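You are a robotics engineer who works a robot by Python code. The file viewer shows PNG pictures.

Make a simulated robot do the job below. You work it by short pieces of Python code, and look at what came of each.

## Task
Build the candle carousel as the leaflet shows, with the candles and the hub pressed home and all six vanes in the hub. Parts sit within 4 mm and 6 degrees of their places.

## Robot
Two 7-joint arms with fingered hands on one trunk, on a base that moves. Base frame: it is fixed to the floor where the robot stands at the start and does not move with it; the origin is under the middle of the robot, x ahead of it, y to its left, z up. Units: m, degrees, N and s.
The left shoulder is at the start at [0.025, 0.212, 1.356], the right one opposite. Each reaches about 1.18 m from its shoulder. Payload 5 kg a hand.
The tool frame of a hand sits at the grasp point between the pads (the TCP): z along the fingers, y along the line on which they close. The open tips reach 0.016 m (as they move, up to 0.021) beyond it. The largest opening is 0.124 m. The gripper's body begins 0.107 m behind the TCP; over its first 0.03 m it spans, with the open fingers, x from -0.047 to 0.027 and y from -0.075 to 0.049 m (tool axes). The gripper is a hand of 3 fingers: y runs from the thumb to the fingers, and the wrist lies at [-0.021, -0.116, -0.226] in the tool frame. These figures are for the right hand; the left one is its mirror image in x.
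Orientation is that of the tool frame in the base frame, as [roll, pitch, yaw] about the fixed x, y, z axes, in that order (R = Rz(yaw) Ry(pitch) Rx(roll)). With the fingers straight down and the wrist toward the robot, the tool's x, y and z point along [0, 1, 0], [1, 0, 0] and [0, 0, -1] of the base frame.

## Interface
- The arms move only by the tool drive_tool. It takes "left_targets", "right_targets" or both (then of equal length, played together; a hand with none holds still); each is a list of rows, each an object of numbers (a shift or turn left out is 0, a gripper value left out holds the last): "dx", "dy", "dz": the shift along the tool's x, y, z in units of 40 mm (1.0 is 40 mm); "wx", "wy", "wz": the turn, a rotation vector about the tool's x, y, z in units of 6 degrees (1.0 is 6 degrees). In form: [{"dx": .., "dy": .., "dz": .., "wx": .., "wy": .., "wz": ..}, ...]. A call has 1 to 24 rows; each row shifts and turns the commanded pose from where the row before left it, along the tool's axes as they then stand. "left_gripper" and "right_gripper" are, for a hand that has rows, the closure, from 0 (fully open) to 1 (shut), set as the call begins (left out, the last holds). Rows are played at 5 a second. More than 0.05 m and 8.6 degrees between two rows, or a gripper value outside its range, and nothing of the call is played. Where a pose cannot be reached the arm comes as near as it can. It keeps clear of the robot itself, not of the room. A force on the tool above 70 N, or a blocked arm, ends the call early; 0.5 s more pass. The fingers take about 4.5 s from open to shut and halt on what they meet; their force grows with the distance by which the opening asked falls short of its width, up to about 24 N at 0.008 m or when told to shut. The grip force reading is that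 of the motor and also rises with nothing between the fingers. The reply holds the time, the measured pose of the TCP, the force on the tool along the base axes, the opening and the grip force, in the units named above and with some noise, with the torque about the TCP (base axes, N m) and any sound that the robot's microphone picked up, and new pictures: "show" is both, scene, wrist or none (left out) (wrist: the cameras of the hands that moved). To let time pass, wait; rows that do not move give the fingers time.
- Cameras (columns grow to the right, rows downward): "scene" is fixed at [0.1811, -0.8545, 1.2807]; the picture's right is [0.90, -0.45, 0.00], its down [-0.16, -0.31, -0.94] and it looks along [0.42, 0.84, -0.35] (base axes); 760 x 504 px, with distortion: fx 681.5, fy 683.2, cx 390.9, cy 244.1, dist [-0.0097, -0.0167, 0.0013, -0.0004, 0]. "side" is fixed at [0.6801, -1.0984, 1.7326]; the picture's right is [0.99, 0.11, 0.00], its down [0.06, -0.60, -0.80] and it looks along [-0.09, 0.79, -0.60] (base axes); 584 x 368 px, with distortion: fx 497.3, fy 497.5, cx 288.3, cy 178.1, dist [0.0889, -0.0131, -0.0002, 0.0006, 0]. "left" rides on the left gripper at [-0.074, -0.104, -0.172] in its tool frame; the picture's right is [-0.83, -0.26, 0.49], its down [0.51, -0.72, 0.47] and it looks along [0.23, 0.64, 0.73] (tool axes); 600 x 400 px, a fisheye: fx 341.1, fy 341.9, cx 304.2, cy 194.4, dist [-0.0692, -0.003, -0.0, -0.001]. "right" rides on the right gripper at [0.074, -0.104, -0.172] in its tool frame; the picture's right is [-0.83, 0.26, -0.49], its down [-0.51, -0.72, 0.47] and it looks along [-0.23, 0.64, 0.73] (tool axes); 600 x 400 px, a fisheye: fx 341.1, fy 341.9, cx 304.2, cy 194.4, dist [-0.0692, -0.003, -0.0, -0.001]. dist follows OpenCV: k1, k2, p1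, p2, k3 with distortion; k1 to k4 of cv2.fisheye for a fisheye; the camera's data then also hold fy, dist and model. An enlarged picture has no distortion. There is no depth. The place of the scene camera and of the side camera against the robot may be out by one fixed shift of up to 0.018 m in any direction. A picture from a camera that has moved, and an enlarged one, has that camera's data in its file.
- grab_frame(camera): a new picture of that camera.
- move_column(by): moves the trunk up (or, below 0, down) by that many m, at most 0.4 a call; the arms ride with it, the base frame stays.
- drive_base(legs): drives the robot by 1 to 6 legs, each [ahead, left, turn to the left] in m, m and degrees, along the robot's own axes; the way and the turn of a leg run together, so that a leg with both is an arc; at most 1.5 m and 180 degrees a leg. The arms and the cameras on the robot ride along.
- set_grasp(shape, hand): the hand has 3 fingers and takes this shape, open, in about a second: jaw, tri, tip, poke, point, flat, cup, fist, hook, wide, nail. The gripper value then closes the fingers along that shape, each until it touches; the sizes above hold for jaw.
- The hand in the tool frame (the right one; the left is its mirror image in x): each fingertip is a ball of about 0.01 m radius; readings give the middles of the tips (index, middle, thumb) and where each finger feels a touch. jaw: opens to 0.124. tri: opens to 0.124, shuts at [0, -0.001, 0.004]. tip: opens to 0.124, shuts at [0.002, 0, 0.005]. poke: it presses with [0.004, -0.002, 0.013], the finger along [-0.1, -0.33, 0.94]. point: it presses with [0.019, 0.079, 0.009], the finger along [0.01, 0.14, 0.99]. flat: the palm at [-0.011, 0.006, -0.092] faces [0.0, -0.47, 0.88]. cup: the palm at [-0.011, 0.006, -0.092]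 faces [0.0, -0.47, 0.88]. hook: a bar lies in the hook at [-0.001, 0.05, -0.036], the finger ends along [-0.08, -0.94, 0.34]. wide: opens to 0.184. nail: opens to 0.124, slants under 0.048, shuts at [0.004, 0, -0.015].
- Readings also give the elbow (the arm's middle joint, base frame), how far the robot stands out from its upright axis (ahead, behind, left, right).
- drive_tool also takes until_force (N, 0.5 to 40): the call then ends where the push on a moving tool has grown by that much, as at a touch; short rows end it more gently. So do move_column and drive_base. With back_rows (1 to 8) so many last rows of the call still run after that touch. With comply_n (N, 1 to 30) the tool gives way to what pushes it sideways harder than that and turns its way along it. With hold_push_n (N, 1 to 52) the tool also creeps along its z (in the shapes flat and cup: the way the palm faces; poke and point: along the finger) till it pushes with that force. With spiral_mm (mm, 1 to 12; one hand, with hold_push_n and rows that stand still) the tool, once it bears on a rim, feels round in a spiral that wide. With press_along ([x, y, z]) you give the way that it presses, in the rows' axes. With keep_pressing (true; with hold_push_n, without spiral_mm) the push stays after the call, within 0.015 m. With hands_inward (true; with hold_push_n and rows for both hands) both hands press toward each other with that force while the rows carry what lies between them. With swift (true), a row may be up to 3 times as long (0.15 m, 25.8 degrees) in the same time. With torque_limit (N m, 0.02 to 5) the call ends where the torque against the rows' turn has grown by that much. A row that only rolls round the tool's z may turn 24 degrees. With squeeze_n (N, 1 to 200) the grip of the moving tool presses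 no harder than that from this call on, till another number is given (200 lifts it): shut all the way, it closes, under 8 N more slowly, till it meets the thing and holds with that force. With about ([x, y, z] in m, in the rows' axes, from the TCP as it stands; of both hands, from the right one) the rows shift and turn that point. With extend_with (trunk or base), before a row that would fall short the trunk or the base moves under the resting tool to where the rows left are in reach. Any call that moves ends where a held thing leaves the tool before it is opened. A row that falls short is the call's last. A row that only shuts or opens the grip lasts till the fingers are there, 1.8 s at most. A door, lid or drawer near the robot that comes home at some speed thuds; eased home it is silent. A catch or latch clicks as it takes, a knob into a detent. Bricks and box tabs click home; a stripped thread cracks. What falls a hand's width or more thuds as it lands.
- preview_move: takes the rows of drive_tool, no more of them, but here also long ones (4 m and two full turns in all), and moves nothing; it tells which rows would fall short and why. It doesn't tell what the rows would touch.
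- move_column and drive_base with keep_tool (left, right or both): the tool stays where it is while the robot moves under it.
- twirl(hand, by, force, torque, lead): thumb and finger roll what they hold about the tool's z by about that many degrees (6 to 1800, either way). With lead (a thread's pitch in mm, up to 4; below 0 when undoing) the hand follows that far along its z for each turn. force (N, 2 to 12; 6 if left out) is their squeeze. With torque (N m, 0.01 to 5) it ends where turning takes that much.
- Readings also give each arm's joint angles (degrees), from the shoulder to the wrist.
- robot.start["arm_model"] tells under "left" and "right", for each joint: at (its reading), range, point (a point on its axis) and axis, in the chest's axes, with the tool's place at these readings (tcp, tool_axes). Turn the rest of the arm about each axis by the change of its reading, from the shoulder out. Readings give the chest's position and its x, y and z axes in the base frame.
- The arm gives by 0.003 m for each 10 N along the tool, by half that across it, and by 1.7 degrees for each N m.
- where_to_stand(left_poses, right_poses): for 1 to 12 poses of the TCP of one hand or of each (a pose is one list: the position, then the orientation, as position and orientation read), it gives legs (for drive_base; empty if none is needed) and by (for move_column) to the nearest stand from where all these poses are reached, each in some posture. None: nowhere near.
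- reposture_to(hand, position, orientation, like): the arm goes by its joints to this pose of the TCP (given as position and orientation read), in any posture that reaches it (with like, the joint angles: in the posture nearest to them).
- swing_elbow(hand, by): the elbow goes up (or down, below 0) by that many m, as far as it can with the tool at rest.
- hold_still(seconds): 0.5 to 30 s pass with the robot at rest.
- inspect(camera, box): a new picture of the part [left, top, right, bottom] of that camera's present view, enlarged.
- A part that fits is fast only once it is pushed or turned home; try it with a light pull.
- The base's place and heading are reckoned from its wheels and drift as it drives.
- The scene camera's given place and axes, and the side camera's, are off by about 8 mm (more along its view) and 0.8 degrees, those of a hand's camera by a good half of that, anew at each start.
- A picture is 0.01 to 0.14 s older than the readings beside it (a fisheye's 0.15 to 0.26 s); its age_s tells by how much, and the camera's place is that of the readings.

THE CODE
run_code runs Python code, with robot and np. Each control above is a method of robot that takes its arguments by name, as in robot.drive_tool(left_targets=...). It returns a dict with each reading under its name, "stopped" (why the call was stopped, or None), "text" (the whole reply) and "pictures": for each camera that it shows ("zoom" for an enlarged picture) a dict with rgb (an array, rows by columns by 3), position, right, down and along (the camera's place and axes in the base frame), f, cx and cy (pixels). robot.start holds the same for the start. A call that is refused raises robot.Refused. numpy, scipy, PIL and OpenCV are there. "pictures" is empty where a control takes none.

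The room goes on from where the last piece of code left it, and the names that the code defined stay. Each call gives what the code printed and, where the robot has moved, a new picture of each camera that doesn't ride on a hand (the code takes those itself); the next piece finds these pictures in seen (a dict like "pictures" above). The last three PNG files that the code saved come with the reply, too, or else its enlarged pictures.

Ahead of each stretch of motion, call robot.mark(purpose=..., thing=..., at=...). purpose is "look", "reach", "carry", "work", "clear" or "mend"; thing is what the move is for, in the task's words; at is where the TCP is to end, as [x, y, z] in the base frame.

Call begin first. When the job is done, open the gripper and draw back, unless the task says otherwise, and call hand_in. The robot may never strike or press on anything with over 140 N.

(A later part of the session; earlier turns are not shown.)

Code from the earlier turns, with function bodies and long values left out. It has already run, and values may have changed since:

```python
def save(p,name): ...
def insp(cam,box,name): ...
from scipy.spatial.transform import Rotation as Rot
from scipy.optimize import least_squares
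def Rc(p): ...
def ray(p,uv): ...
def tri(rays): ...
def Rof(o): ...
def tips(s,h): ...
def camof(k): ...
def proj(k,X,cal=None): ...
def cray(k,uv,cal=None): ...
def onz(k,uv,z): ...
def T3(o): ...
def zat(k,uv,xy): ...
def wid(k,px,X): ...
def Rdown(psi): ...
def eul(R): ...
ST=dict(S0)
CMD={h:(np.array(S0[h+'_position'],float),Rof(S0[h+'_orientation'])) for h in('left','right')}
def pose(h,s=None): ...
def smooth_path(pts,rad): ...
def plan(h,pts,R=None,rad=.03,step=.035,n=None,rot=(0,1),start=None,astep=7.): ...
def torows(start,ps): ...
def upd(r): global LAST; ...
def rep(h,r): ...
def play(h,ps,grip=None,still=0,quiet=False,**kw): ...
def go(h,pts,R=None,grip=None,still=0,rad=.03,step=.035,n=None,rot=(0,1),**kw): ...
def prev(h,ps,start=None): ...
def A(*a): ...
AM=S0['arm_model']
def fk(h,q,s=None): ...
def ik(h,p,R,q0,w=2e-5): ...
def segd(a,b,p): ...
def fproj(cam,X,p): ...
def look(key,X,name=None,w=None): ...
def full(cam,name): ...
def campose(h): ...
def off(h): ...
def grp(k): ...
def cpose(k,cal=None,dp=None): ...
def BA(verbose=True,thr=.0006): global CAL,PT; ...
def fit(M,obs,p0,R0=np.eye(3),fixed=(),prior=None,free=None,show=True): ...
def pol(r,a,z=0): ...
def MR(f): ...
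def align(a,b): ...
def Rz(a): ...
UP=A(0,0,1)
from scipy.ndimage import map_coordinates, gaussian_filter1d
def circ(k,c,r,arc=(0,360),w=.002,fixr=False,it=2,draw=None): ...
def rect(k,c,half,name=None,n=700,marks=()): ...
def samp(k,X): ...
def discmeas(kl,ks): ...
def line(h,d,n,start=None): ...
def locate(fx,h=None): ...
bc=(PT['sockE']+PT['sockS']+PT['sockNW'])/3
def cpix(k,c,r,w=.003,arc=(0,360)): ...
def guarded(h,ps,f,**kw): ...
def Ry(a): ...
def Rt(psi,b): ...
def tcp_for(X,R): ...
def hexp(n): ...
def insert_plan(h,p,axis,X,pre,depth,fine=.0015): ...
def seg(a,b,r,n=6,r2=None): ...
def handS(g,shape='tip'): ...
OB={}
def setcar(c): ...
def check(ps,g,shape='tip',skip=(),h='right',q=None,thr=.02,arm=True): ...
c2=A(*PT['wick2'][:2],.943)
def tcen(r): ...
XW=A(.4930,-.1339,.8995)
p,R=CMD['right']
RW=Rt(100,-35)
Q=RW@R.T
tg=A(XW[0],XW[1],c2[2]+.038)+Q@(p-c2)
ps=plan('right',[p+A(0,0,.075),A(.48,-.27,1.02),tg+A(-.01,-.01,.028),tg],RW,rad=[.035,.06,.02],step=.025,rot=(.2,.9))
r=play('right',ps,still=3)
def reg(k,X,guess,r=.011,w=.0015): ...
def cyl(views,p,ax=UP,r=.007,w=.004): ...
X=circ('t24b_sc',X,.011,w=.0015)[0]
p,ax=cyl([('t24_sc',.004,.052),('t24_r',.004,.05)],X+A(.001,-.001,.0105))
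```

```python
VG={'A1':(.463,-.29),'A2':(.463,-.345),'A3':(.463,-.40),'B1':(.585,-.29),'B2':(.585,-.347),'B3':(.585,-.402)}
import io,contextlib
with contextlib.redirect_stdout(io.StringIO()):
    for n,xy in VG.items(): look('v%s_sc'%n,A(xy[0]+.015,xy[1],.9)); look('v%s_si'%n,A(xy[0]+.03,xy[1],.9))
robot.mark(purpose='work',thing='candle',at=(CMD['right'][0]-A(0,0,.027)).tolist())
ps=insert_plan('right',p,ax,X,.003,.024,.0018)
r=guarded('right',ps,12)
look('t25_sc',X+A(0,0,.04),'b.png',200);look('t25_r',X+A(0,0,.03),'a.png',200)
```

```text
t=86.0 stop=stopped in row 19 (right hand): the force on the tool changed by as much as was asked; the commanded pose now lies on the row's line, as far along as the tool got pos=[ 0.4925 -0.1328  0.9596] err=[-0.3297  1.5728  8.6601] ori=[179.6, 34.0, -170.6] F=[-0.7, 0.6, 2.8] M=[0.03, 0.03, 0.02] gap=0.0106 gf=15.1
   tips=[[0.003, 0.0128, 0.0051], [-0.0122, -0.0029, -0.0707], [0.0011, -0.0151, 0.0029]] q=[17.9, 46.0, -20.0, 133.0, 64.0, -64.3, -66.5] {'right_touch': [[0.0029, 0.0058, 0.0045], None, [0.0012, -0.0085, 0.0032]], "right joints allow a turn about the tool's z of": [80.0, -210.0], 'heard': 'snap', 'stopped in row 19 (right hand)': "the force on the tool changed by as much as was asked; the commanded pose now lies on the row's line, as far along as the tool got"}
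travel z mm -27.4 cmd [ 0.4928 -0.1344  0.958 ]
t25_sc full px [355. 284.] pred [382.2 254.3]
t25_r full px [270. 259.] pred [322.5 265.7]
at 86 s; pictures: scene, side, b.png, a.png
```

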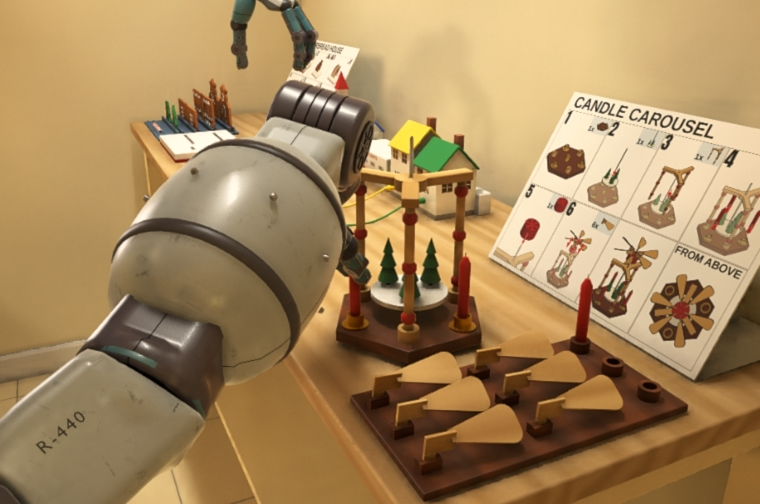

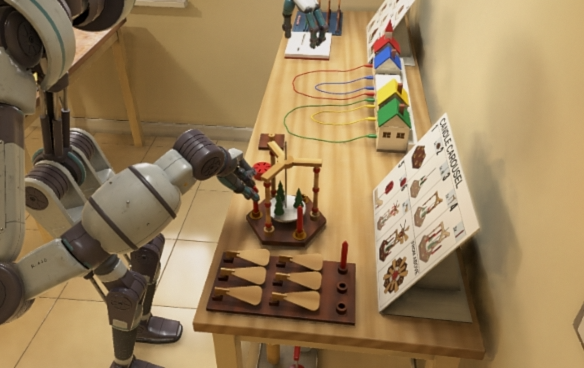

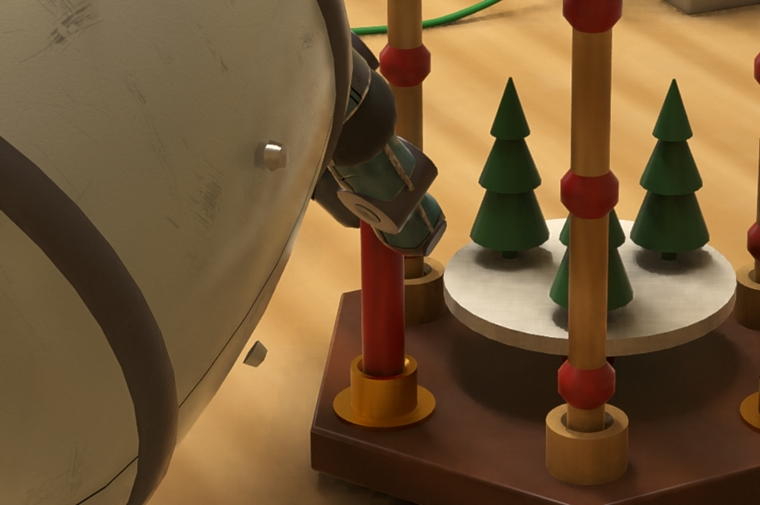

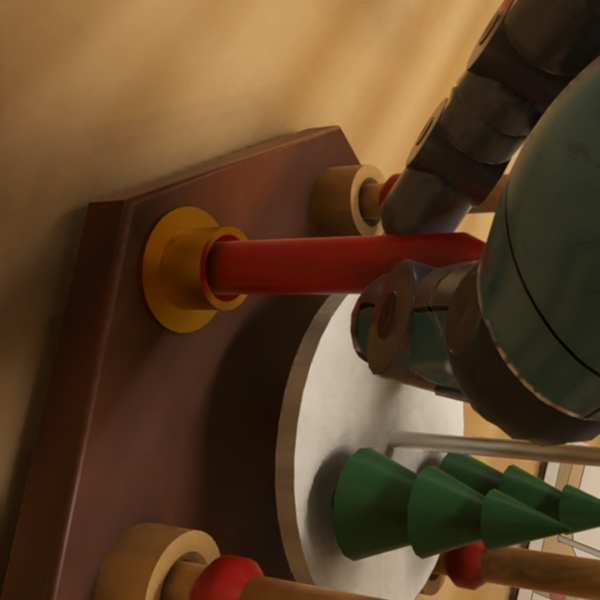

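```python
r=guarded('right',line('right',A(0,0,.004),5),4,still=2)
look('t26_sc',X+A(0,0,.04),'b.png',200)
sh=A(.001,-.0011,0); bc2=A(.5709,-.1315,.8995); setcar(bc2); XN=PT['cupN']+A(.0006,-.0008,0)
OB['canW']=np.array(seg(X,X+A(0,0,.078),.007,12))
c1=A(*PT['wick1'][:2],.943)
p,R=CMD['right']
for psi0,b0,psi,b in((60,-25,-20,-25),(50,-20,-28,-20),(60,-35,-20,-35),(60,-35,0,-35),(40,-15,-35,-15),(60,-45,15,-45)):
    R1=Rt(psi0,b0); g1=tcp_for(c1,R1); print('---',psi0,b0,psi,b)
    ps=plan('right',[p+A(-.03,-.012,.05),A(.48,-.29,1.03),g1+A(-.012,-.005,.075),g1],R1,rad=[.03,.06,.035],step=.03,rot=(.15,.78))
    q=check(ps,.029,thr=.03)
    RN=Rt(psi,b); gN=tcp_for(XN+A(0,0,.0555),RN)
    ps2=plan('right',[g1+A(0,0,.225),gN+A(.012,.015,.215),gN],RN,rad=[.06,.05],step=.035,start=ps[-1],rot=(.25,.65))
    check(ps2,.014,skip=('can1',),q=q,thr=.04)
```

```text
t=87.6 stop=None pos=[ 0.492  -0.1329  0.9598] err=[-0.8297  1.4728 -2.2238] ori=[179.6, 34.0, -170.6] F=[-0.9, 0.3, -2.9] M=[0.03, 0.01, 0.02] gap=0.0106 gf=15.1
   tips=[[0.0038, 0.013, 0.0057], [-0.0122, -0.0029, -0.0707], [0.0011, -0.0151, 0.0029]] q=[18.2, 46.0, -20.1, 133.1, 64.0, -64.5, -66.3] {'left_mean force': [0.21, 0.03, -0.37], 'right_mean force': [-0.4, 0.17, -2.2], 'right_touch': [[0.0042, 0.0058, 0.0048], None, [0.0003, -0.0084, 0.0027]], "right joints allow a turn about the tool's z of": [80.0, -210.0]}
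travel z mm 4.0 cmd [ 0.4928 -0.1344  0.962 ]
t26_sc full px [355. 284.] pred [382.2 254.3]
--- 60 -25 -20 -25
19 rows; q [ 36.  40. -18. 104.  51. -68. -44.] elbow [ 0.2039 -0.5105  1.0257] {('car', 'hand'): (0.024, 'index2', 9), ('can1', 'hand'): (0.0043, 'index0', 16), ('vanes', 'hand'): (0.0252, 'thumb0', 18), ('canW', 'hand'): (0.0071, 'thumb0', 0)}
32 rows; q [  97.   24. -107.  109.   49. -107.   99.] elbow [ 0.4735 -0.3725  1.3016] {('car', 'hand'): (0.0318, 'thumb1', 28), ('car', 'fore'): (0.0427, 'fore', 31), ('vanes', 'hand'): (0.0302, 'thumb0', 0)}
--- 50 -20 -28 -20
19 rows; q [ 37.  38. -19. 104.  46. -71. -32.] elbow [ 0.213  -0.5004  1.0218] {('car', 'hand'): (0.0237, 'index2', 9), ('can1', 'hand'): (0.0039, 'index0', 16), ('vanes', 'hand'): (0.0224, 'thumb0', 18), ('canW', 'hand'): (0.0071, 'thumb0', 0)}
31 rows; q [  97.   24. -106.  109.   52. -106.  108.] elbow [ 0.4713 -0.379   1.3032] {('car', 'hand'): (0.0301, 'middle1', 27), ('car', 'fore'): (0.0419, 'fore', 30), ('vanes', 'hand'): (0.0284, 'thumb0', 0)}
--- 60 -35 -20 -35
19 rows; q [ 31.  38. -16. 109.  42. -63. -46.] elbow [ 0.1772 -0.4998  1.0035] {('car', 'hand'): (0.0218, 'index2', 9), ('can1', 'hand'): (0.0042, 'index0', 16), ('vanes', 'hand'): (0.0251, 'thumb0', 18), ('canW', 'hand'): (0.0071, 'thumb0', 0)}
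32 rows; q [ 102.   16. -115.  104.   57. -108.   98.] elbow [ 0.4925 -0.3171  1.3419] {('car', 'hand'): (0.036, 'thumb1', 31), ('car', 'fore'): (0.0546, 'fore', 31), ('vanes', 'hand'): (0.0301, 'thumb0', 0)}
--- 60 -35 0 -35
19 rows; q [ 31.  38. -16. 109.  42. -63. -46.] elbow [ 0.1772 -0.4998  1.0035] {('car', 'hand'): (0.0218, 'index2', 9), ('can1', 'hand'): (0.0042, 'index0', 16), ('vanes', 'hand'): (0.0251, 'thumb0', 18), ('canW', 'hand'): (0.0071, 'thumb0', 0)}
25 rows; q [  93.   24. -105.  113.   36. -107.   78.] elbow [ 0.4677 -0.3768  1.2739] {('car', 'hand'): (0.0207, 'thumb2', 21), ('car', 'fore'): (0.0413, 'fore', 24), ('vanes', 'hand'): (0.031, 'thumb0', 0)}
--- 40 -15 -35 -15
19 rows; q [ 37.  37. -18. 104.  42. -74. -21.] elbow [ 0.2201 -0.4904  1.0174] {('car', 'hand'): (0.0254, 'index2', 9), ('can1', 'hand'): (0.0036, 'index0', 16), ('vanes', 'hand'): (0.02, 'thumb0', 18), ('canW', 'hand'): (0.0071, 'thumb0', 0)}
30 rows; q [  96.   25. -105.  109.   54. -106.  116.] elbow [ 0.4678 -0.3876  1.3011] {('car', 'hand'): (0.0223, 'middle2', 26), ('car', 'fore'): (0.0408, 'fore', 29), ('vanes', 'hand'): (0.027, 'thumb0', 0)}
--- 60 -45 15 -45
19 rows; q [ 25.  35. -14. 112.  32. -58. -49.] elbow [ 0.1484 -0.4803  0.9778] {('car', 'hand'): (0.0165, 'index2', 10), ('car', 'fore'): (0.0624, 'fore', 18), ('can1', 'hand'): (0.0042, 'index0', 16), ('vanes', 'hand'): (0.0241, 'thumb0', 18), ('vanes', 'fore'): (0.0736, 'fore', 18), ('canW', 'hand'): (0.0071, 'thumb0', 0)}
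23 rows; q [ 28.   2. -37. 116. -39. -97.  -8.] elbow [ 0.1781 -0.2064  0.902 ] {('car', 'hand'): (0.0116, 'thumb1', 19), ('car', 'fore'): (0.0645, 'fore', 20), ('vanes', 'hand'): (0.0304, 'thumb0', 0), ('vanes', 'fore'): (0.0696, 'fore', 12)}
at 88 s; pictures: scene, side, b.png
```

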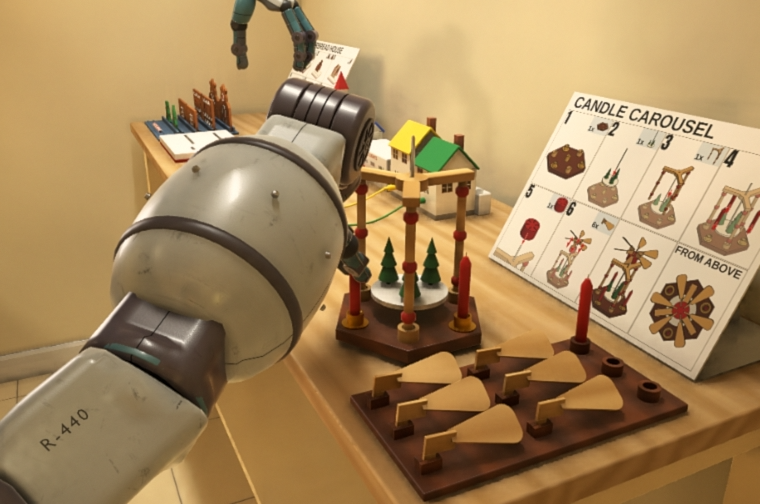

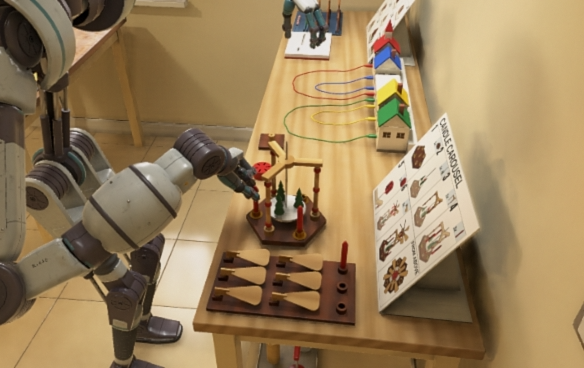

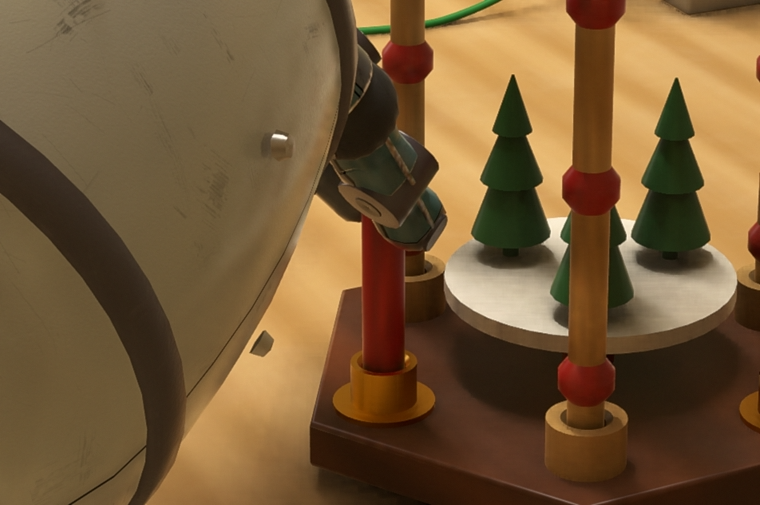

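```python
def swing(q,p,R,z,h='right'):
    rg=np.array(AM[h]['range']); z0=fk(h,q)[2][3][2]
    for zz in np.linspace(z0,z,8)[1:]:
        def f(x):
            P,Q,J=fk(h,x); return np.r_[P-p,.3*Rot.from_matrix(R.T@Q).as_rotvec(),.1*(J[3][2]-zz)]
        q=least_squares(f,np.clip(q,rg[:,0]+.1,rg[:,1]-.1),bounds=(rg[:,0],rg[:,1])).x
    return q
p,R=CMD['right']
R1=Rt(60,-32); g1=tcp_for(c1,R1)
ps=plan('right',[p+A(-.03,-.012,.05),A(.47,-.30,1.03),g1+A(-.008,-.003,.08),g1],R1,rad=[.03,.06,.035],step=.028,rot=(.15,.78))
q0=check(ps,.029,thr=.03)
hubc=np.mean([PT['hs%d'%i] for i in range(6)],0)
for ez in(1.25,1.38):
    q=swing(q0,g1,R1,ez);print('--- elbow',ez,q.round(0))
    RN=Rt(-15,-32); gN=tcp_for(XN+A(0,0,.0555),RN)
    ps2=plan('right',[g1+A(0,0,.225),gN+A(.012,.015,.215),gN],RN,rad=[.06,.05],step=.035,start=ps[-1],rot=(.2,.7))
    q=check(ps2,.014,skip=('can1',),q=q,thr=.04)
    ps3=plan('right',[gN+A(.02,.04,.06),hubc+A(0,0,.1),hubc],Rdown(0),start=ps2[-1]); q=check(ps3,.08,'jaw',q=q,thr=.04,skip=('can1',))
    ps4=plan('right',[hubc+A(0,0,.27),A(.57,-.13,1.16),A(.57,-.13,1.12)],Rdown(30),start=ps3[-1]); q=check(ps4,.055,'jaw',q=q,skip=('can1',))
    ps5=plan('right',[A(.57,-.13,1.17),A(.5,-.35,1.17),A(.46,-.4,.905)],Rdown(90),start=ps4[-1]); q=check(ps5,.02,q=q,skip=('can1',))
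    ps6=plan('right',[A(.5,-.35,1.17),A(.6,-.13,1.17)],Rdown(90),start=ps5[-1]); q=check(ps6,.02,q=q,skip=('can1',))
```

```text
21 rows; q [ 32.  39. -17. 108.  45. -64. -45.] elbow [ 0.1855 -0.5042  1.0109] {('car', 'hand'): (0.0284, 'index2', 11), ('can1', 'hand'): (0.0052, 'index0', 18), ('vanes', 'hand'): (0.0251, 'thumb0', 20), ('canW', 'hand'): (0.0071, 'thumb0', 0)}
--- elbow 1.25 [ 76.  63. -82. 108.  48. -36. -10.]
25 rows; q [  99.   20. -111.  108.   50. -107.   94.] elbow [ 0.4831 -0.3476  1.3169] {('car', 'hand'): (0.032, 'thumb1', 24), ('car', 'fore'): (0.0464, 'fore', 24), ('vanes', 'hand'): (0.0311, 'thumb0', 0)}
13 rows; q [  88.   23. -111.  125.   29.  -90.  112.] elbow [ 0.4616 -0.367   1.2328] {('car', 'hand'): (0.0145, 'thumb0', 0), ('car', 'fore'): (0.0498, 'fore', 0)}
18 rows; q [105.  60. -95. 130.  63. -60.  48.] elbow [ 0.2956 -0.6085  1.3675] {('car', 'fore'): (0.076, 'fore', 0)}
19 rows; q [  90.   82. -105.  109.  120.  -52.  -83.] elbow [ 0.1198 -0.6821  1.3254] {('car', 'hand'): (0.0071, 'thumb0', 0), ('vanes', 'hand'): (-0.0218, 'index0', 18)}
18 rows; q [108.  54. -93. 108. 118. -62. -42.] elbow [ 0.3312 -0.5805  1.3862] {('vanes', 'hand'): (-0.0194, 'index0', 0)}
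--- elbow 1.38 [ 112.   58. -129.  108.   33.  -22.   21.]
25 rows; q [ 114.   12. -129.  108.   64.  -92.  104.] elbow [ 0.4927 -0.2837  1.4329] {('car', 'hand'): (0.032, 'thumb1', 24), ('vanes', 'hand'): (0.0311, 'thumb0', 0)}
13 rows; q [ 104.   14. -127.  125.   35.  -80.  128.] elbow [ 0.4957 -0.3022  1.3518] {('car', 'hand'): (0.0145, 'thumb0', 0)}
18 rows; q [ 130.   55. -124.  130.   64.  -46.   56.] elbow [ 0.298  -0.5878  1.4782] {}
19 rows; q [ 116.   80. -135.  109.  125.  -48.  -86.] elbow [ 0.1379 -0.6791  1.358 ] {('car', 'hand'): (0.0071, 'thumb0', 0), ('vanes', 'hand'): (-0.0218, 'index0', 18)}
18 rows; q [ 128.   51. -119.  108.  132.  -50.  -52.] elbow [ 0.3257 -0.5635  1.4848] {('vanes', 'hand'): (-0.0194, 'index0', 0)}
at 88 s; pictures: none, as the robot has not moved
```

```python
robot.mark(purpose='clear',thing='candle',at=(CMD['right'][0]+A(-.03,-.012,.05)).tolist())
r=play('right',line('right',A(0,0,-.002),1),grip=.76,still=3)
o=A(-.0001,.0012,.001); g1=tcp_for(c1,R1)-o
robot.mark(purpose='reach',thing='candle',at=g1.tolist())
p,R=CMD['right']
ps=plan('right',[p+A(-.03,-.012,.05),A(.47,-.30,1.03),g1+A(-.008,-.003,.075),g1+A(0,0,.05)],R1,rad=[.03,.06,.02],step=.028,rot=(.15,.9))
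check(ps,.029)
r=play('right',ps)
r=robot.swing_elbow(hand='right',by=1.35-ST['right_elbow'][2]);upd(r);rep('right',r);print(ST['right_elbow'])
look('t27_r',c1,'a.png',200);look('t27_sc',c1+A(0,0,.03),'b.png',200);look('t27b_sc',bc+A(0,0,.03),'c.png',220)
print(proj('t27_r',PT['wick1']),proj('t27_r',A(c1[0],c1[1],.884)))
P,R=campose('right');print(P-CMD['right'][0],proj('t27_sc',P+np.array(ST['right_fingertips'])@R.T))
```

```text
t=88.9 stop=None pos=[ 0.4926 -0.1322  0.9597] err=[-0.2297  2.1728 -0.3238] ori=[179.6, 34.0, -170.5] F=[0.2, 0.1, -0.7] M=[-0.01, 0.0, 0.01] gap=0.0274 gf=0.0
   tips=[[0.0022, 0.024, 0.0049], [-0.0117, -0.0034, -0.0634], [0.0001, -0.0251, 0.0025]] q=[18.1, 46.0, -20.2, 133.0, 64.0, -64.5, -66.4] {'left_mean force': [0.09, -0.06, 0.02], 'right_mean force': [-0.72, 0.12, -0.17], "right joints allow a turn about the tool's z of": [80.0, -210.0]}
20 rows; q [ 35.  40. -16. 110.  46. -69. -43.] elbow [ 0.2022 -0.5117  1.026 ] {('can1', 'hand'): (0.0175, 'index0', 19), ('canW', 'hand'): (0.0071, 'thumb0', 0)}
t=93.3 stop=None pos=[ 0.7196 -0.2933  0.9963] err=[-0.3979  1.7306 -0.152 ] ori=[-180.0, 31.8, 149.9] F=[0.3, 0.6, -0.1] M=[-0.01, 0.01, -0.01] gap=0.031 gf=0.1
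   tips=[[0.0014, 0.0257, 0.0046], [-0.012, -0.0042, -0.0565], [-0.0002, -0.0262, 0.0023]] q=[35.8, 41.3, -17.8, 110.0, 46.8, -67.6, -41.7] {"right joints allow a turn about the tool's z of": [220.0, -200.0]}
t=96.9 stop=None pos=[ 0.7197 -0.2929  0.9967] err=[-0.2979  2.1306  0.248 ] ori=[179.9, 31.8, 149.8] F=[-0.5, 0.1, -0.1] M=[-0.01, -0.01, -0.03] gap=0.031 gf=0.1
   tips=[[0.0014, 0.0257, 0.0046], [-0.012, -0.0042, -0.0565], [-0.0002, -0.0262, 0.0023]] q=[102.9, 63.8, -110.6, 110.2, 48.9, -30.4, 0.1] {}
[0.2657, -0.6288, 1.3476]
t27_r full px [244. 258.] pred [340.4 260.8]
t27_sc full px [589. 274.] pred [379.7 254.4]
t27b_sc full px [408. 280.] pred [379.9 254.6]
[424.3557 256.6672] [195.3831 268.0605]
[-0.0002  0.0007  0.0012] [[374.4796 164.9577]
 [343.7559  13.0225]
 [411.0232 220.2955]]
at 97 s; pictures: scene, side, a.png, b.png, c.png
```

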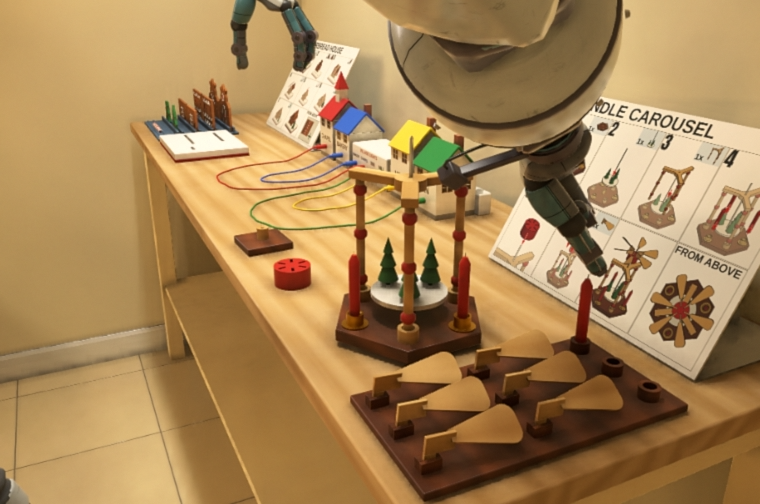

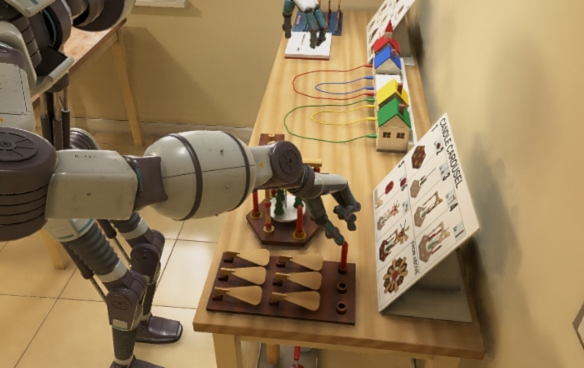

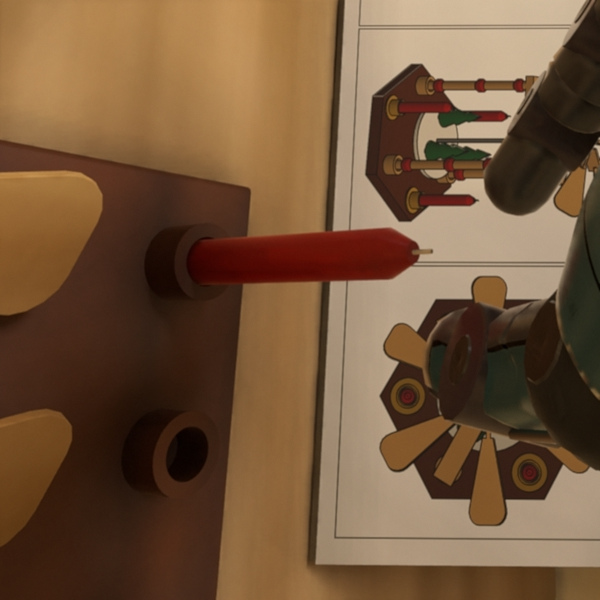

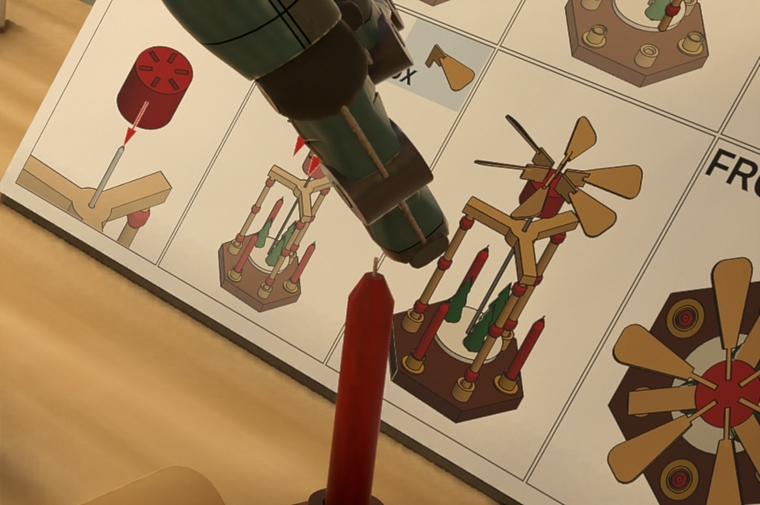

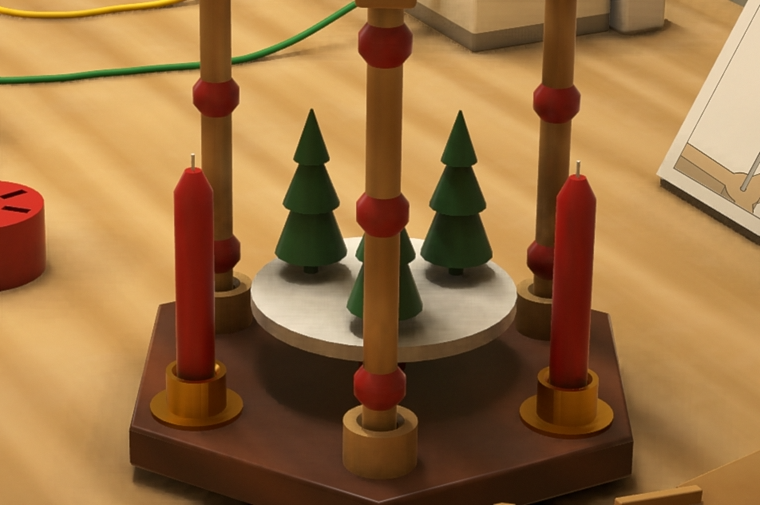

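```python
o=locate([('wick1','t27_r',(432,251.5))])
g1=tcp_for(c1,R1)-o+A(.0003,0,0)
r=go('right',[g1],step=.015,still=1)
look('t28_r',c1,None,200);look('t28_sc',c1,None,200)
r=play('right',[],grip=1,still=2,squeeze_n=15)
look('t29_r',c1,'a.png',200);look('t29_sc',c1,'b.png',200);look('t29_l',bc+A(0,0,.03),'c.png',90)
p,R=CMD['right']; RN=Rt(-15,-32); Q=RN@R.T; tg=A(XN[0],XN[1],c1[2]+.038)+Q@(p-c1)
ps=plan('right',[p+A(0,0,.215),tg+A(.015,.015,.185),tg],RN,rad=[.07,.05],step=.036,rot=(.2,.72),astep=8)
check(ps,.014,skip=('can1',),thr=.04);prev('right',ps[:24])
O=OB['car'];print([round(float(min((np.linalg.norm(O[:,:3]-(q-A(0,0,d)),axis=1)-O[:,3]-.007).min() for d in(0,.025,.05,.075))),3) for q,_ in ps])
for n,g in(('W',(192.5,154)),('SE',(578.5,161))): print(zat('t27b_sc',g,{'W':X,'SE':A(.6118,-.1976)}[n]))
```

```text
dp [-0.6 -1.2 -1.8] res [0.1] true-cmd [-0.8 -0.5 -0.6]
t=98.5 stop=None pos=[ 0.7206 -0.2917  0.9492] err=[-0.4291  1.6015  1.154 ] ori=[179.9, 31.8, 149.8] F=[0.4, -0.9, -0.4] M=[0.0, -0.01, -0.03] gap=0.031 gf=0.1
   tips=[[0.0014, 0.0257, 0.0046], [-0.012, -0.0042, -0.0565], [-0.0002, -0.0262, 0.0023]] q=[96.8, 62.3, -109.0, 107.5, 42.7, -28.1, 3.7] {"right joints allow a turn about the tool's z of": [140.0, -210.0]}
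t28_r full px [303. 257.] pred [300.7 274.6]
t28_sc full px [586. 297.] pred [380.7 254.6]
t=100.4 stop=None pos=[ 0.7209 -0.2916  0.9495] err=[-0.1291  1.7015  1.454 ] ori=[179.9, 31.8, 149.8] F=[1.1, 0.0, -0.4] M=[0.11, -0.02, 0.01] gap=0.0116 gf=15.3
   tips=[[0.0026, 0.0138, 0.0044], [-0.0116, -0.0048, -0.0665], [0.0008, -0.0142, 0.003]] q=[96.8, 62.3, -108.9, 107.5, 42.6, -28.1, 3.7] {'left_mean force': [0.06, 0.04, 0.2], 'right_mean force': [0.27, 0.32, -0.19], 'right_touch': [[0.0038, 0.0075, 0.0054], None, [0.0028, -0.0057, 0.0017]], "right joints allow a turn about the tool's z of": [140.0, -210.0]}
t29_r full px [302. 257.] pred [302.4 274.4]
t29_sc full px [586. 297.] pred [380.7 254.6]
t29_l full px [508.  35.] pred [233.6 321.1]
22 rows; q [ 100.   21. -108.  109.   51. -109.   93.] elbow [ 0.4818 -0.3544  1.3261] {('car', 'hand'): (0.0312, 'thumb1', 19), ('car', 'fore'): (0.062, 'fore', 21), ('vanes', 'hand'): (0.0326, 'thumb0', 0)}
every row is in reach
right fingertips at the last pose, as now bent (base frame): [[0.621, -0.066, 0.98], [0.609, -0.037, 1.049], [0.594, -0.059, 0.983]]
[0.164, 0.164, 0.164, 0.161, 0.159, 0.159, 0.153, 0.135, 0.107, 0.077, 0.047, 0.023, 0.017, 0.033, 0.052, 0.058, 0.057, 0.054, 0.055, 0.049, 0.048, 0.047]
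[ 0.4923 -0.1342  0.9839]
[ 0.6116 -0.1975  0.9836]
at 100 s; pictures: scene, side, a.png, b.png, c.png
```

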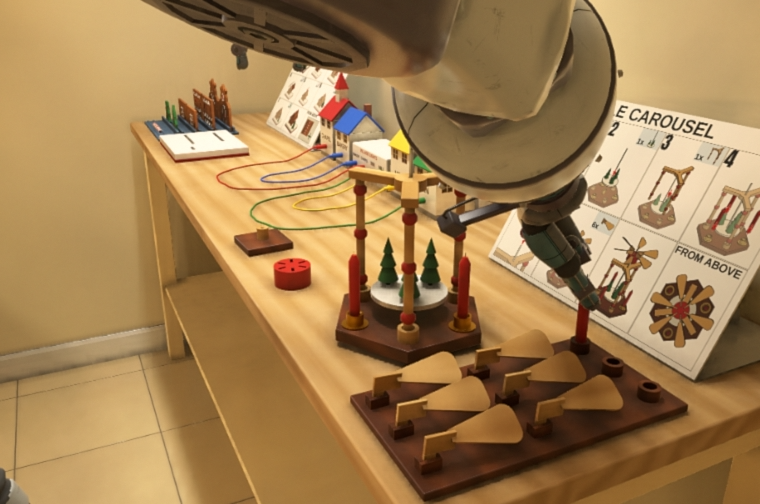

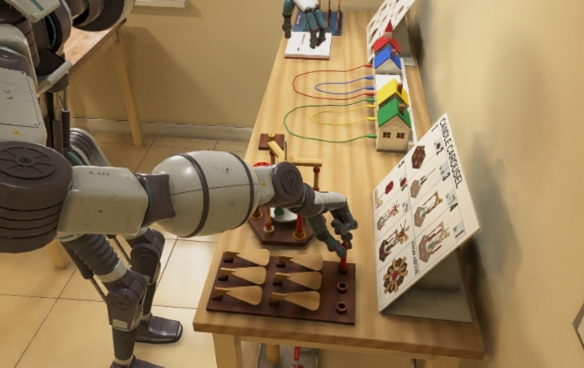

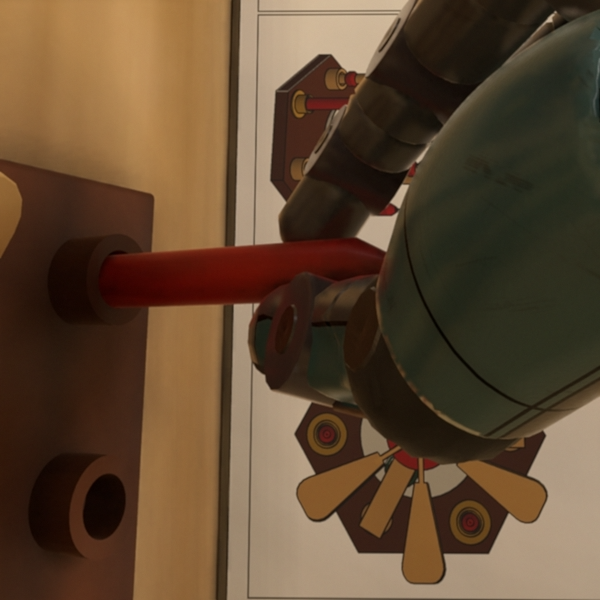

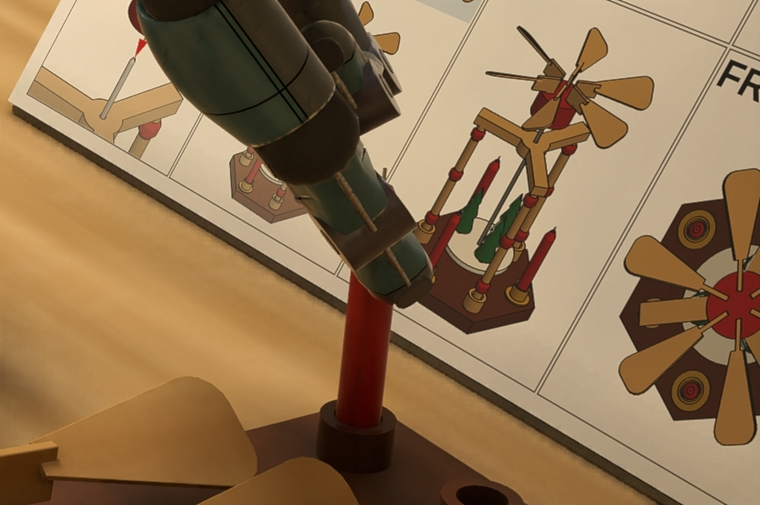

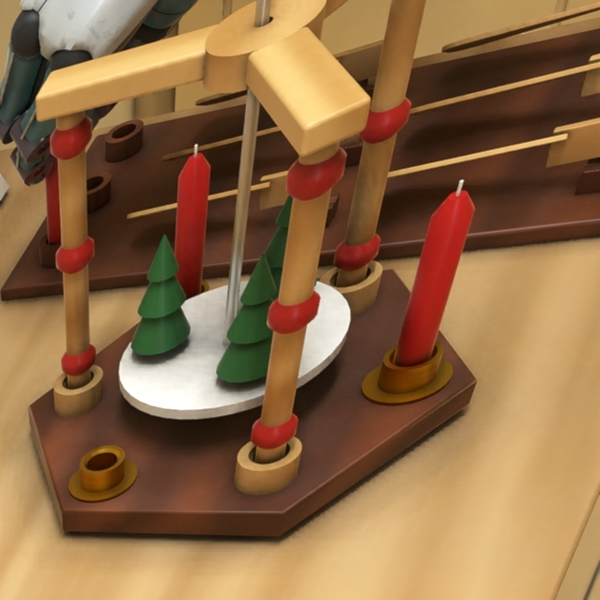

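```python
robot.mark(purpose='carry',thing='candle',at=(tg-A(0,0,.026)).tolist())
ps=plan('right',[p+A(0,0,.222),tg+A(.015,.018,.195),tg],RN,rad=[.07,.05],step=.037,rot=(.2,.72),astep=8);print(len(ps))
del OB['can1']
r=play('right',ps,still=min(3,24-len(ps)));print(ST['right_elbow'])
X=XN
look('t30_r',X+A(0,0,.03),'a.png',200);look('t30_si',X+A(0,0,.03),'b.png');look('t30_l',X+A(0,0,.03),'c.png',80)
check([(CMD['right'][0]-A(0,0,.03),RN)],.014,thr=.04)
```

```text
22
t=105.4 stop=None pos=[ 0.607  -0.0612  0.9859] err=[-0.4859  1.7322 -0.146 ] ori=[-179.6, 32.0, 75.2] F=[0.2, 0.7, -0.3] M=[0.01, 0.0, -0.02] gap=0.0121 gf=15.2
   tips=[[0.0025, 0.0143, 0.0052], [-0.0123, -0.0034, -0.0709], [0.0026, -0.0149, 0.0032]] q=[112.7, 15.2, -123.4, 108.8, 62.4, -96.9, 101.0] {'left_mean force': [0.05, -0.02, -0.57], 'right_mean force': [0.33, -0.17, -0.16], 'right_touch': [[0.003, 0.0077, 0.0053], None, [0.0031, -0.0067, 0.0023]], "right joints allow a turn about the tool's z of": [90.0, -250.0]}
[0.4889, -0.3083, 1.4219]
t30_r full px [242. 259.] pred [342.1 261.9]
t30_si full px [303. 188.] pred [293.3 189.3]
t30_l full px [484.  52.] pred [244.2 353.2]
1 rows; q [ 110.   14. -125.  107.   60.  -96.  102.] elbow [ 0.4922 -0.303   1.4036] {('car', 'hand'): (0.0322, 'thumb1', 0), ('car', 'fore'): (0.0727, 'fore', 0)}
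at 105 s; pictures: scene, side, a.png, b.png, c.png
```

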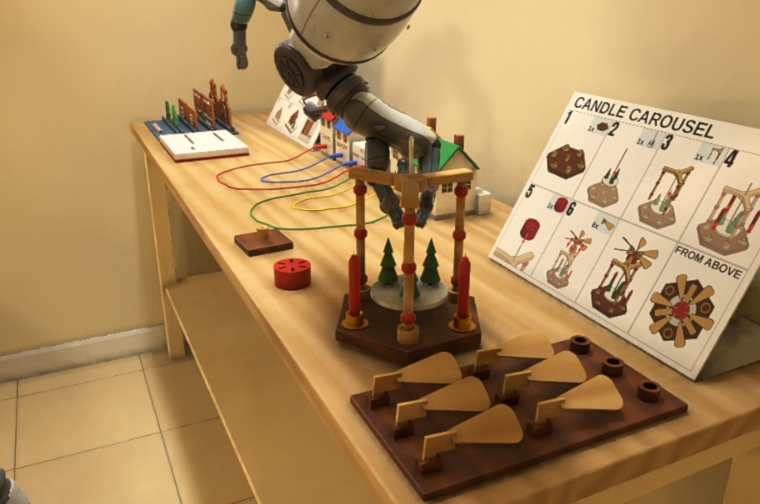

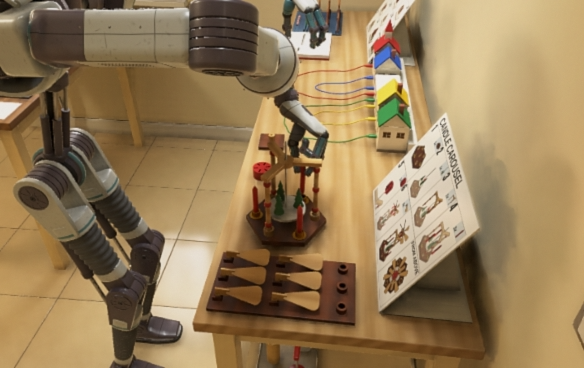

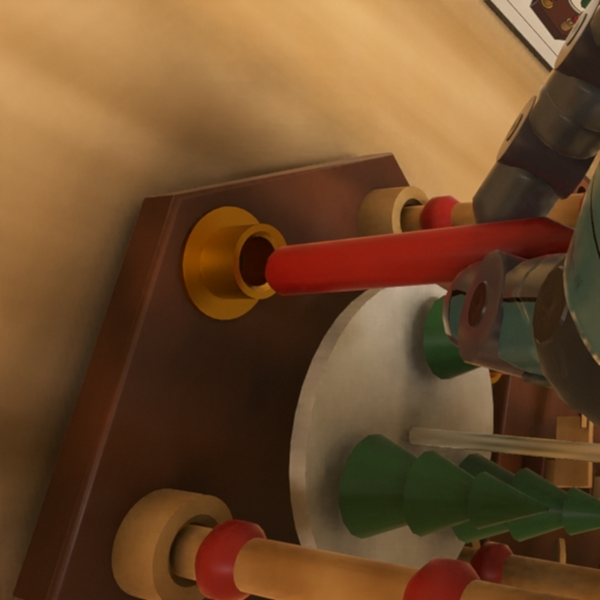

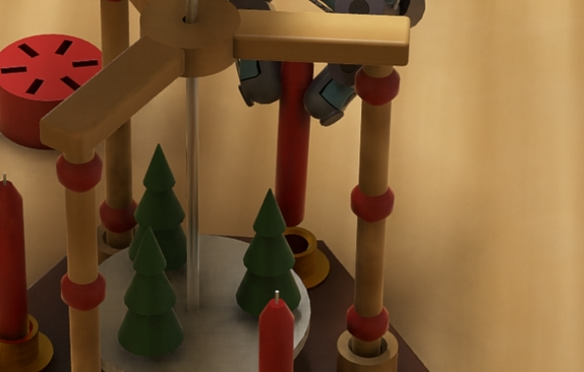

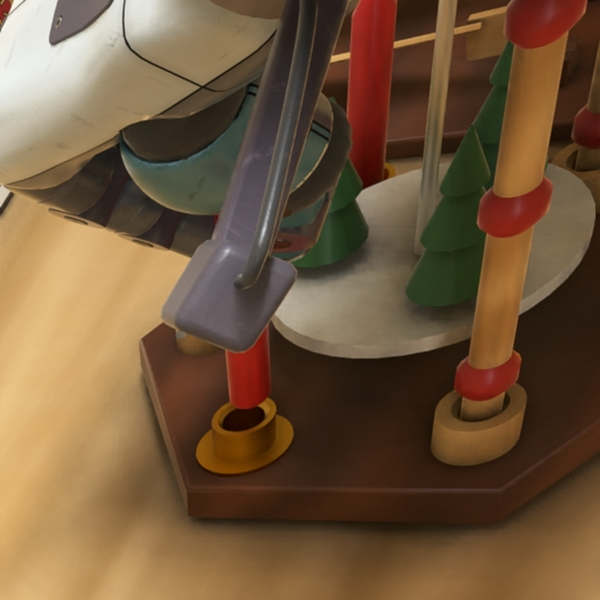

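```python
pW=A(.4927,-.1343,.8995)+A(.00186,-.0005,.0105);u=proj('t24b_si',pW);print(u)
print(circ('t30_si',X,.011,(-70,80),w=.0015,fixr=True),X)
o=reg('t30_r',X,(261,261));reg('t30_l',X,(244,415))
pin=CMD['right'][0]+o+CMD['right'][1]@tcen(r);print(pin)
b,e=T3([('t30_r',(278,271.5)),('t30_si',(289.7,227-(171-u[1]))),('t30_l',(249.5,400.5))]);print((b-X)*1000,e,(pin-b)/np.linalg.norm(pin-b),np.linalg.norm(pin-b))
p,ax=cyl([('t30_si',.008,.05),('t30_r',.006,.05),('t30_l',.004,.016)],b,pin-b);print((p-X)*1000,ax)
```

```text
[122.8276 164.2832]
(array([ 0.6076, -0.0623,  0.8996]), 0.011, 0.96) [ 0.6075 -0.0626  0.8996]
  reg t30_r (array([ 0.6082, -0.0609,  0.8996]), np.float64(0.011020110237859057), 0.94)
dp [-0.7 -1.1  0.5] res [0.1] true-cmd [-1.7  0.7  1.4]
  reg t30_l (array([ 0.6079, -0.0625,  0.8996]), np.float64(0.011100837411330486), 0.99)
dp [-0.3 -0.1  0. ] res [0.] true-cmd [-0.  -0.2  2.6]
[ 0.6064 -0.0618  0.9826]
[-2.8903  2.4974 10.0303] [1.2, 1.4, 0.3] [ 0.0245 -0.0228  0.9994] 0.07295944218755662
[('t30_si', array([ 9.4, 10.8, 12.3, 13. , 12.9, 13. , 12.9, 12.9, 13. , 12.9, 13. , 13.1])), ('t30_r', array([13.2, 13.3, 13.2, 13.2, 13.2, 13.2, 13.5, 13.5, 13.5, 13.4, 13.5, 13.4])), ('t30_l', array([13. , 12.9, 12.9, 13. , 12.8, 12.9, 13. , 12.9, 13. , 12.9, 12.9, 12.9]))] rms mm 0.20892286857117384
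[-1.8622 -1.4242 10.0303] [ 0.0332 -0.0173  0.9993]
at 105 s; pictures: none, as the robot has not moved
```

```python
r=robot.hold_still(seconds=.5);upd(r);rep('right',r)
look('t31_r',X+A(0,0,.02),'a.png',110);look('t31_si',X+A(0,0,.01),'b.png',45);look('t31_l',X+A(0,0,.008),'c.png',35);look('t31b_si',X+A(0,0,.03));look('t31b_r',X+A(0,0,.03),None,200)
o=reg('t31_r',X,None,w=.003);reg('t31_l',X,None,w=.003)
for k in('t31_r','t31_si','t31_l'):print(proj(k,X),proj(k,b))
```

```text
t=105.9 stop=None pos=[ 0.6071 -0.0612  0.986 ] err=[-0.3859  1.7322 -0.046 ] ori=[-179.6, 32.0, 75.2] F=[-0.4, 0.2, 0.3] M=[0.02, 0.01, 0.02] gap=0.0121 gf=15.0
   tips=[[0.0025, 0.0143, 0.0052], [-0.0123, -0.0034, -0.0709], [0.0026, -0.0149, 0.0032]] q=[112.7, 15.2, -123.3, 108.8, 62.4, -96.9, 101.0] {'left_mean force': [0.15, 0.12, 0.02], 'right_mean force': [-0.06, -0.15, -0.42], 'right_touch': [[0.0035, 0.0081, 0.0047], None, [0.0028, -0.0062, 0.0018]]}
t31_r full px [232. 259.] pred [329.1 275.3]
t31_si full px [303. 193.] pred [292.2 191.9]
t31_l full px [485.  60.] pred [287.6 322.9]
t31b_si full px [303. 188.] pred [293.3 189.3]
t31b_r full px [242. 259.] pred [341.9 262.2]
  reg t31_r (array([ 0.6084, -0.0621,  0.8996]), np.float64(0.010208142731183261), 0.73)
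dp [-0.8 -0.4  0.1] res [0.1] true-cmd [-1.7  1.5  1.1]
  reg t31_l (array([ 0.608 , -0.0625,  0.8996]), np.float64(0.011058969494422003), 0.99)
dp [-0.4 -0.1 -0. ] res [0.] true-cmd [-0.  -0.2  2.4]
[231.4336 272.979 ] [262.5678 284.2473]
[291.354 229.743] [279.1982 183.3303]
[285.2642 352.2628] [294.8076 324.0753]
at 106 s; pictures: scene, side, a.png, b.png, c.png
```

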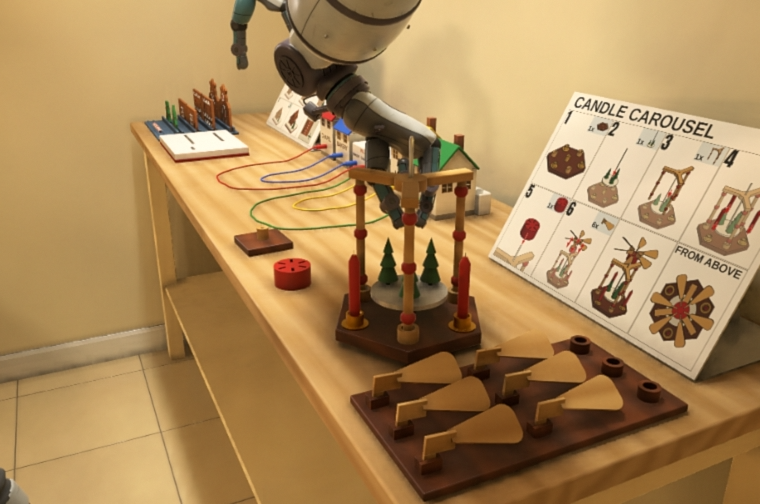

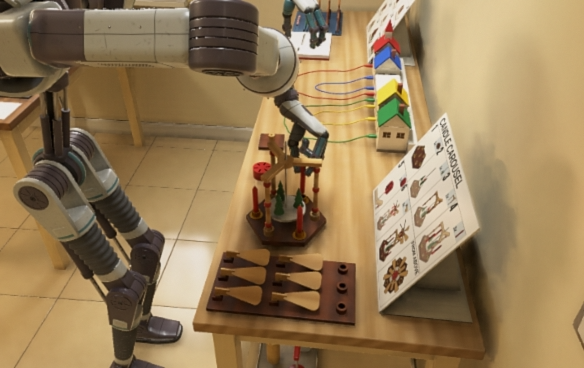

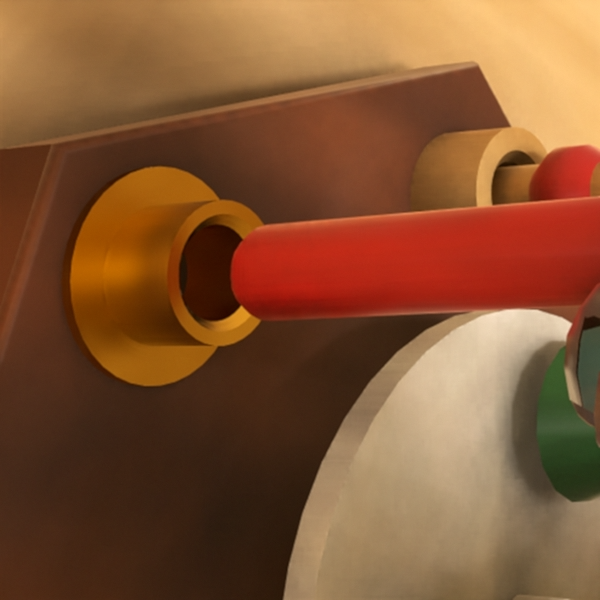

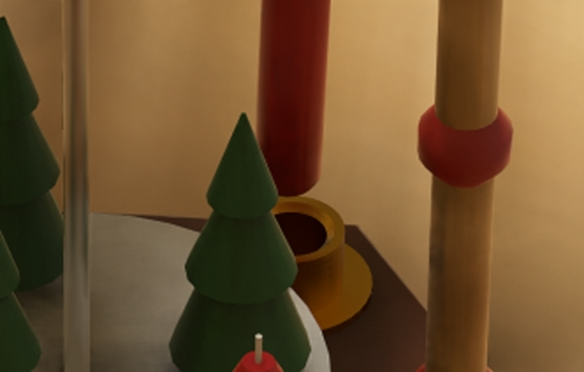

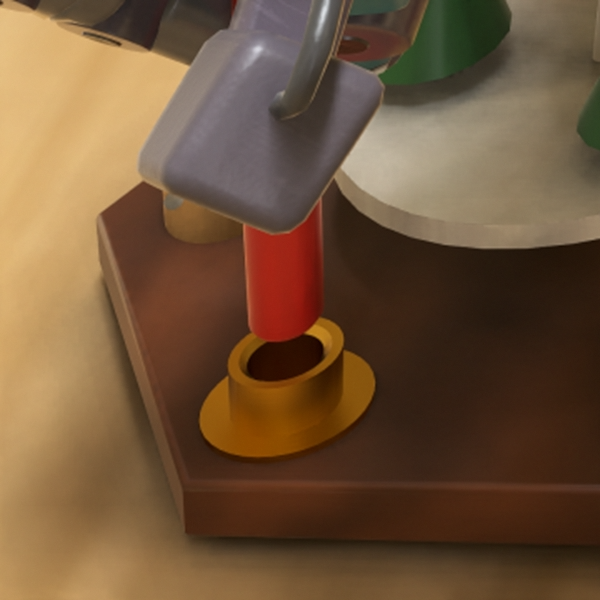

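```python
o=reg('t31_r',X,(217,273),w=.001)
pin=CMD['right'][0]+o+CMD['right'][1]@tcen(r);print(pin)
b,e=T3([('t31_r',(253.5,272.5)),('t31_si',(288.5,181.5)),('t31_l',(286,324))]);print((b-X)*1000,e,(pin-b)/np.linalg.norm(pin-b),np.linalg.norm(pin-b))
p,ax=cyl([('t31b_si',.018,.05),('t31b_r',.006,.05),('t31_l',.004,.016)],b,pin-b);print((p-X)*1000,ax)
```

```text
reg t31_r (array([ 0.6071, -0.0611,  0.8996]), np.float64(0.010969105270523414), 0.94)
dp [-0.6 -1.3  0.6] res [0.1] true-cmd [-1.5  0.5  1.6]
[ 0.6072 -0.0617  0.9832]
[-1.2281  3.0934 10.1715] [0.4, 0.2, 0.3] [ 0.0115 -0.0295  0.9995] 0.07347998934927936
[('t31b_si', array([12.8, 13. , 12.9, 13.1, 13. , 13. , 13.1, 13.2, 13.1, 13. , 13.1, 13.1])), ('t31b_r', array([13.1, 13. , 13. , 13.1, 13. , 13. , 12.9, 13. , 13. , 13.4, 13.3, 13.4])), ('t31_l', array([13.4, 13.5, 13.5, 13.5, 13.5, 13.6, 13.5, 13.4, 13.4, 13.4, 13.4, 13.3]))] rms mm 0.059300286768010024
[-1.1684  1.7704 10.1715] [0.0206 0.0017 0.9998]
at 106 s; pictures: none, as the robot has not moved
```

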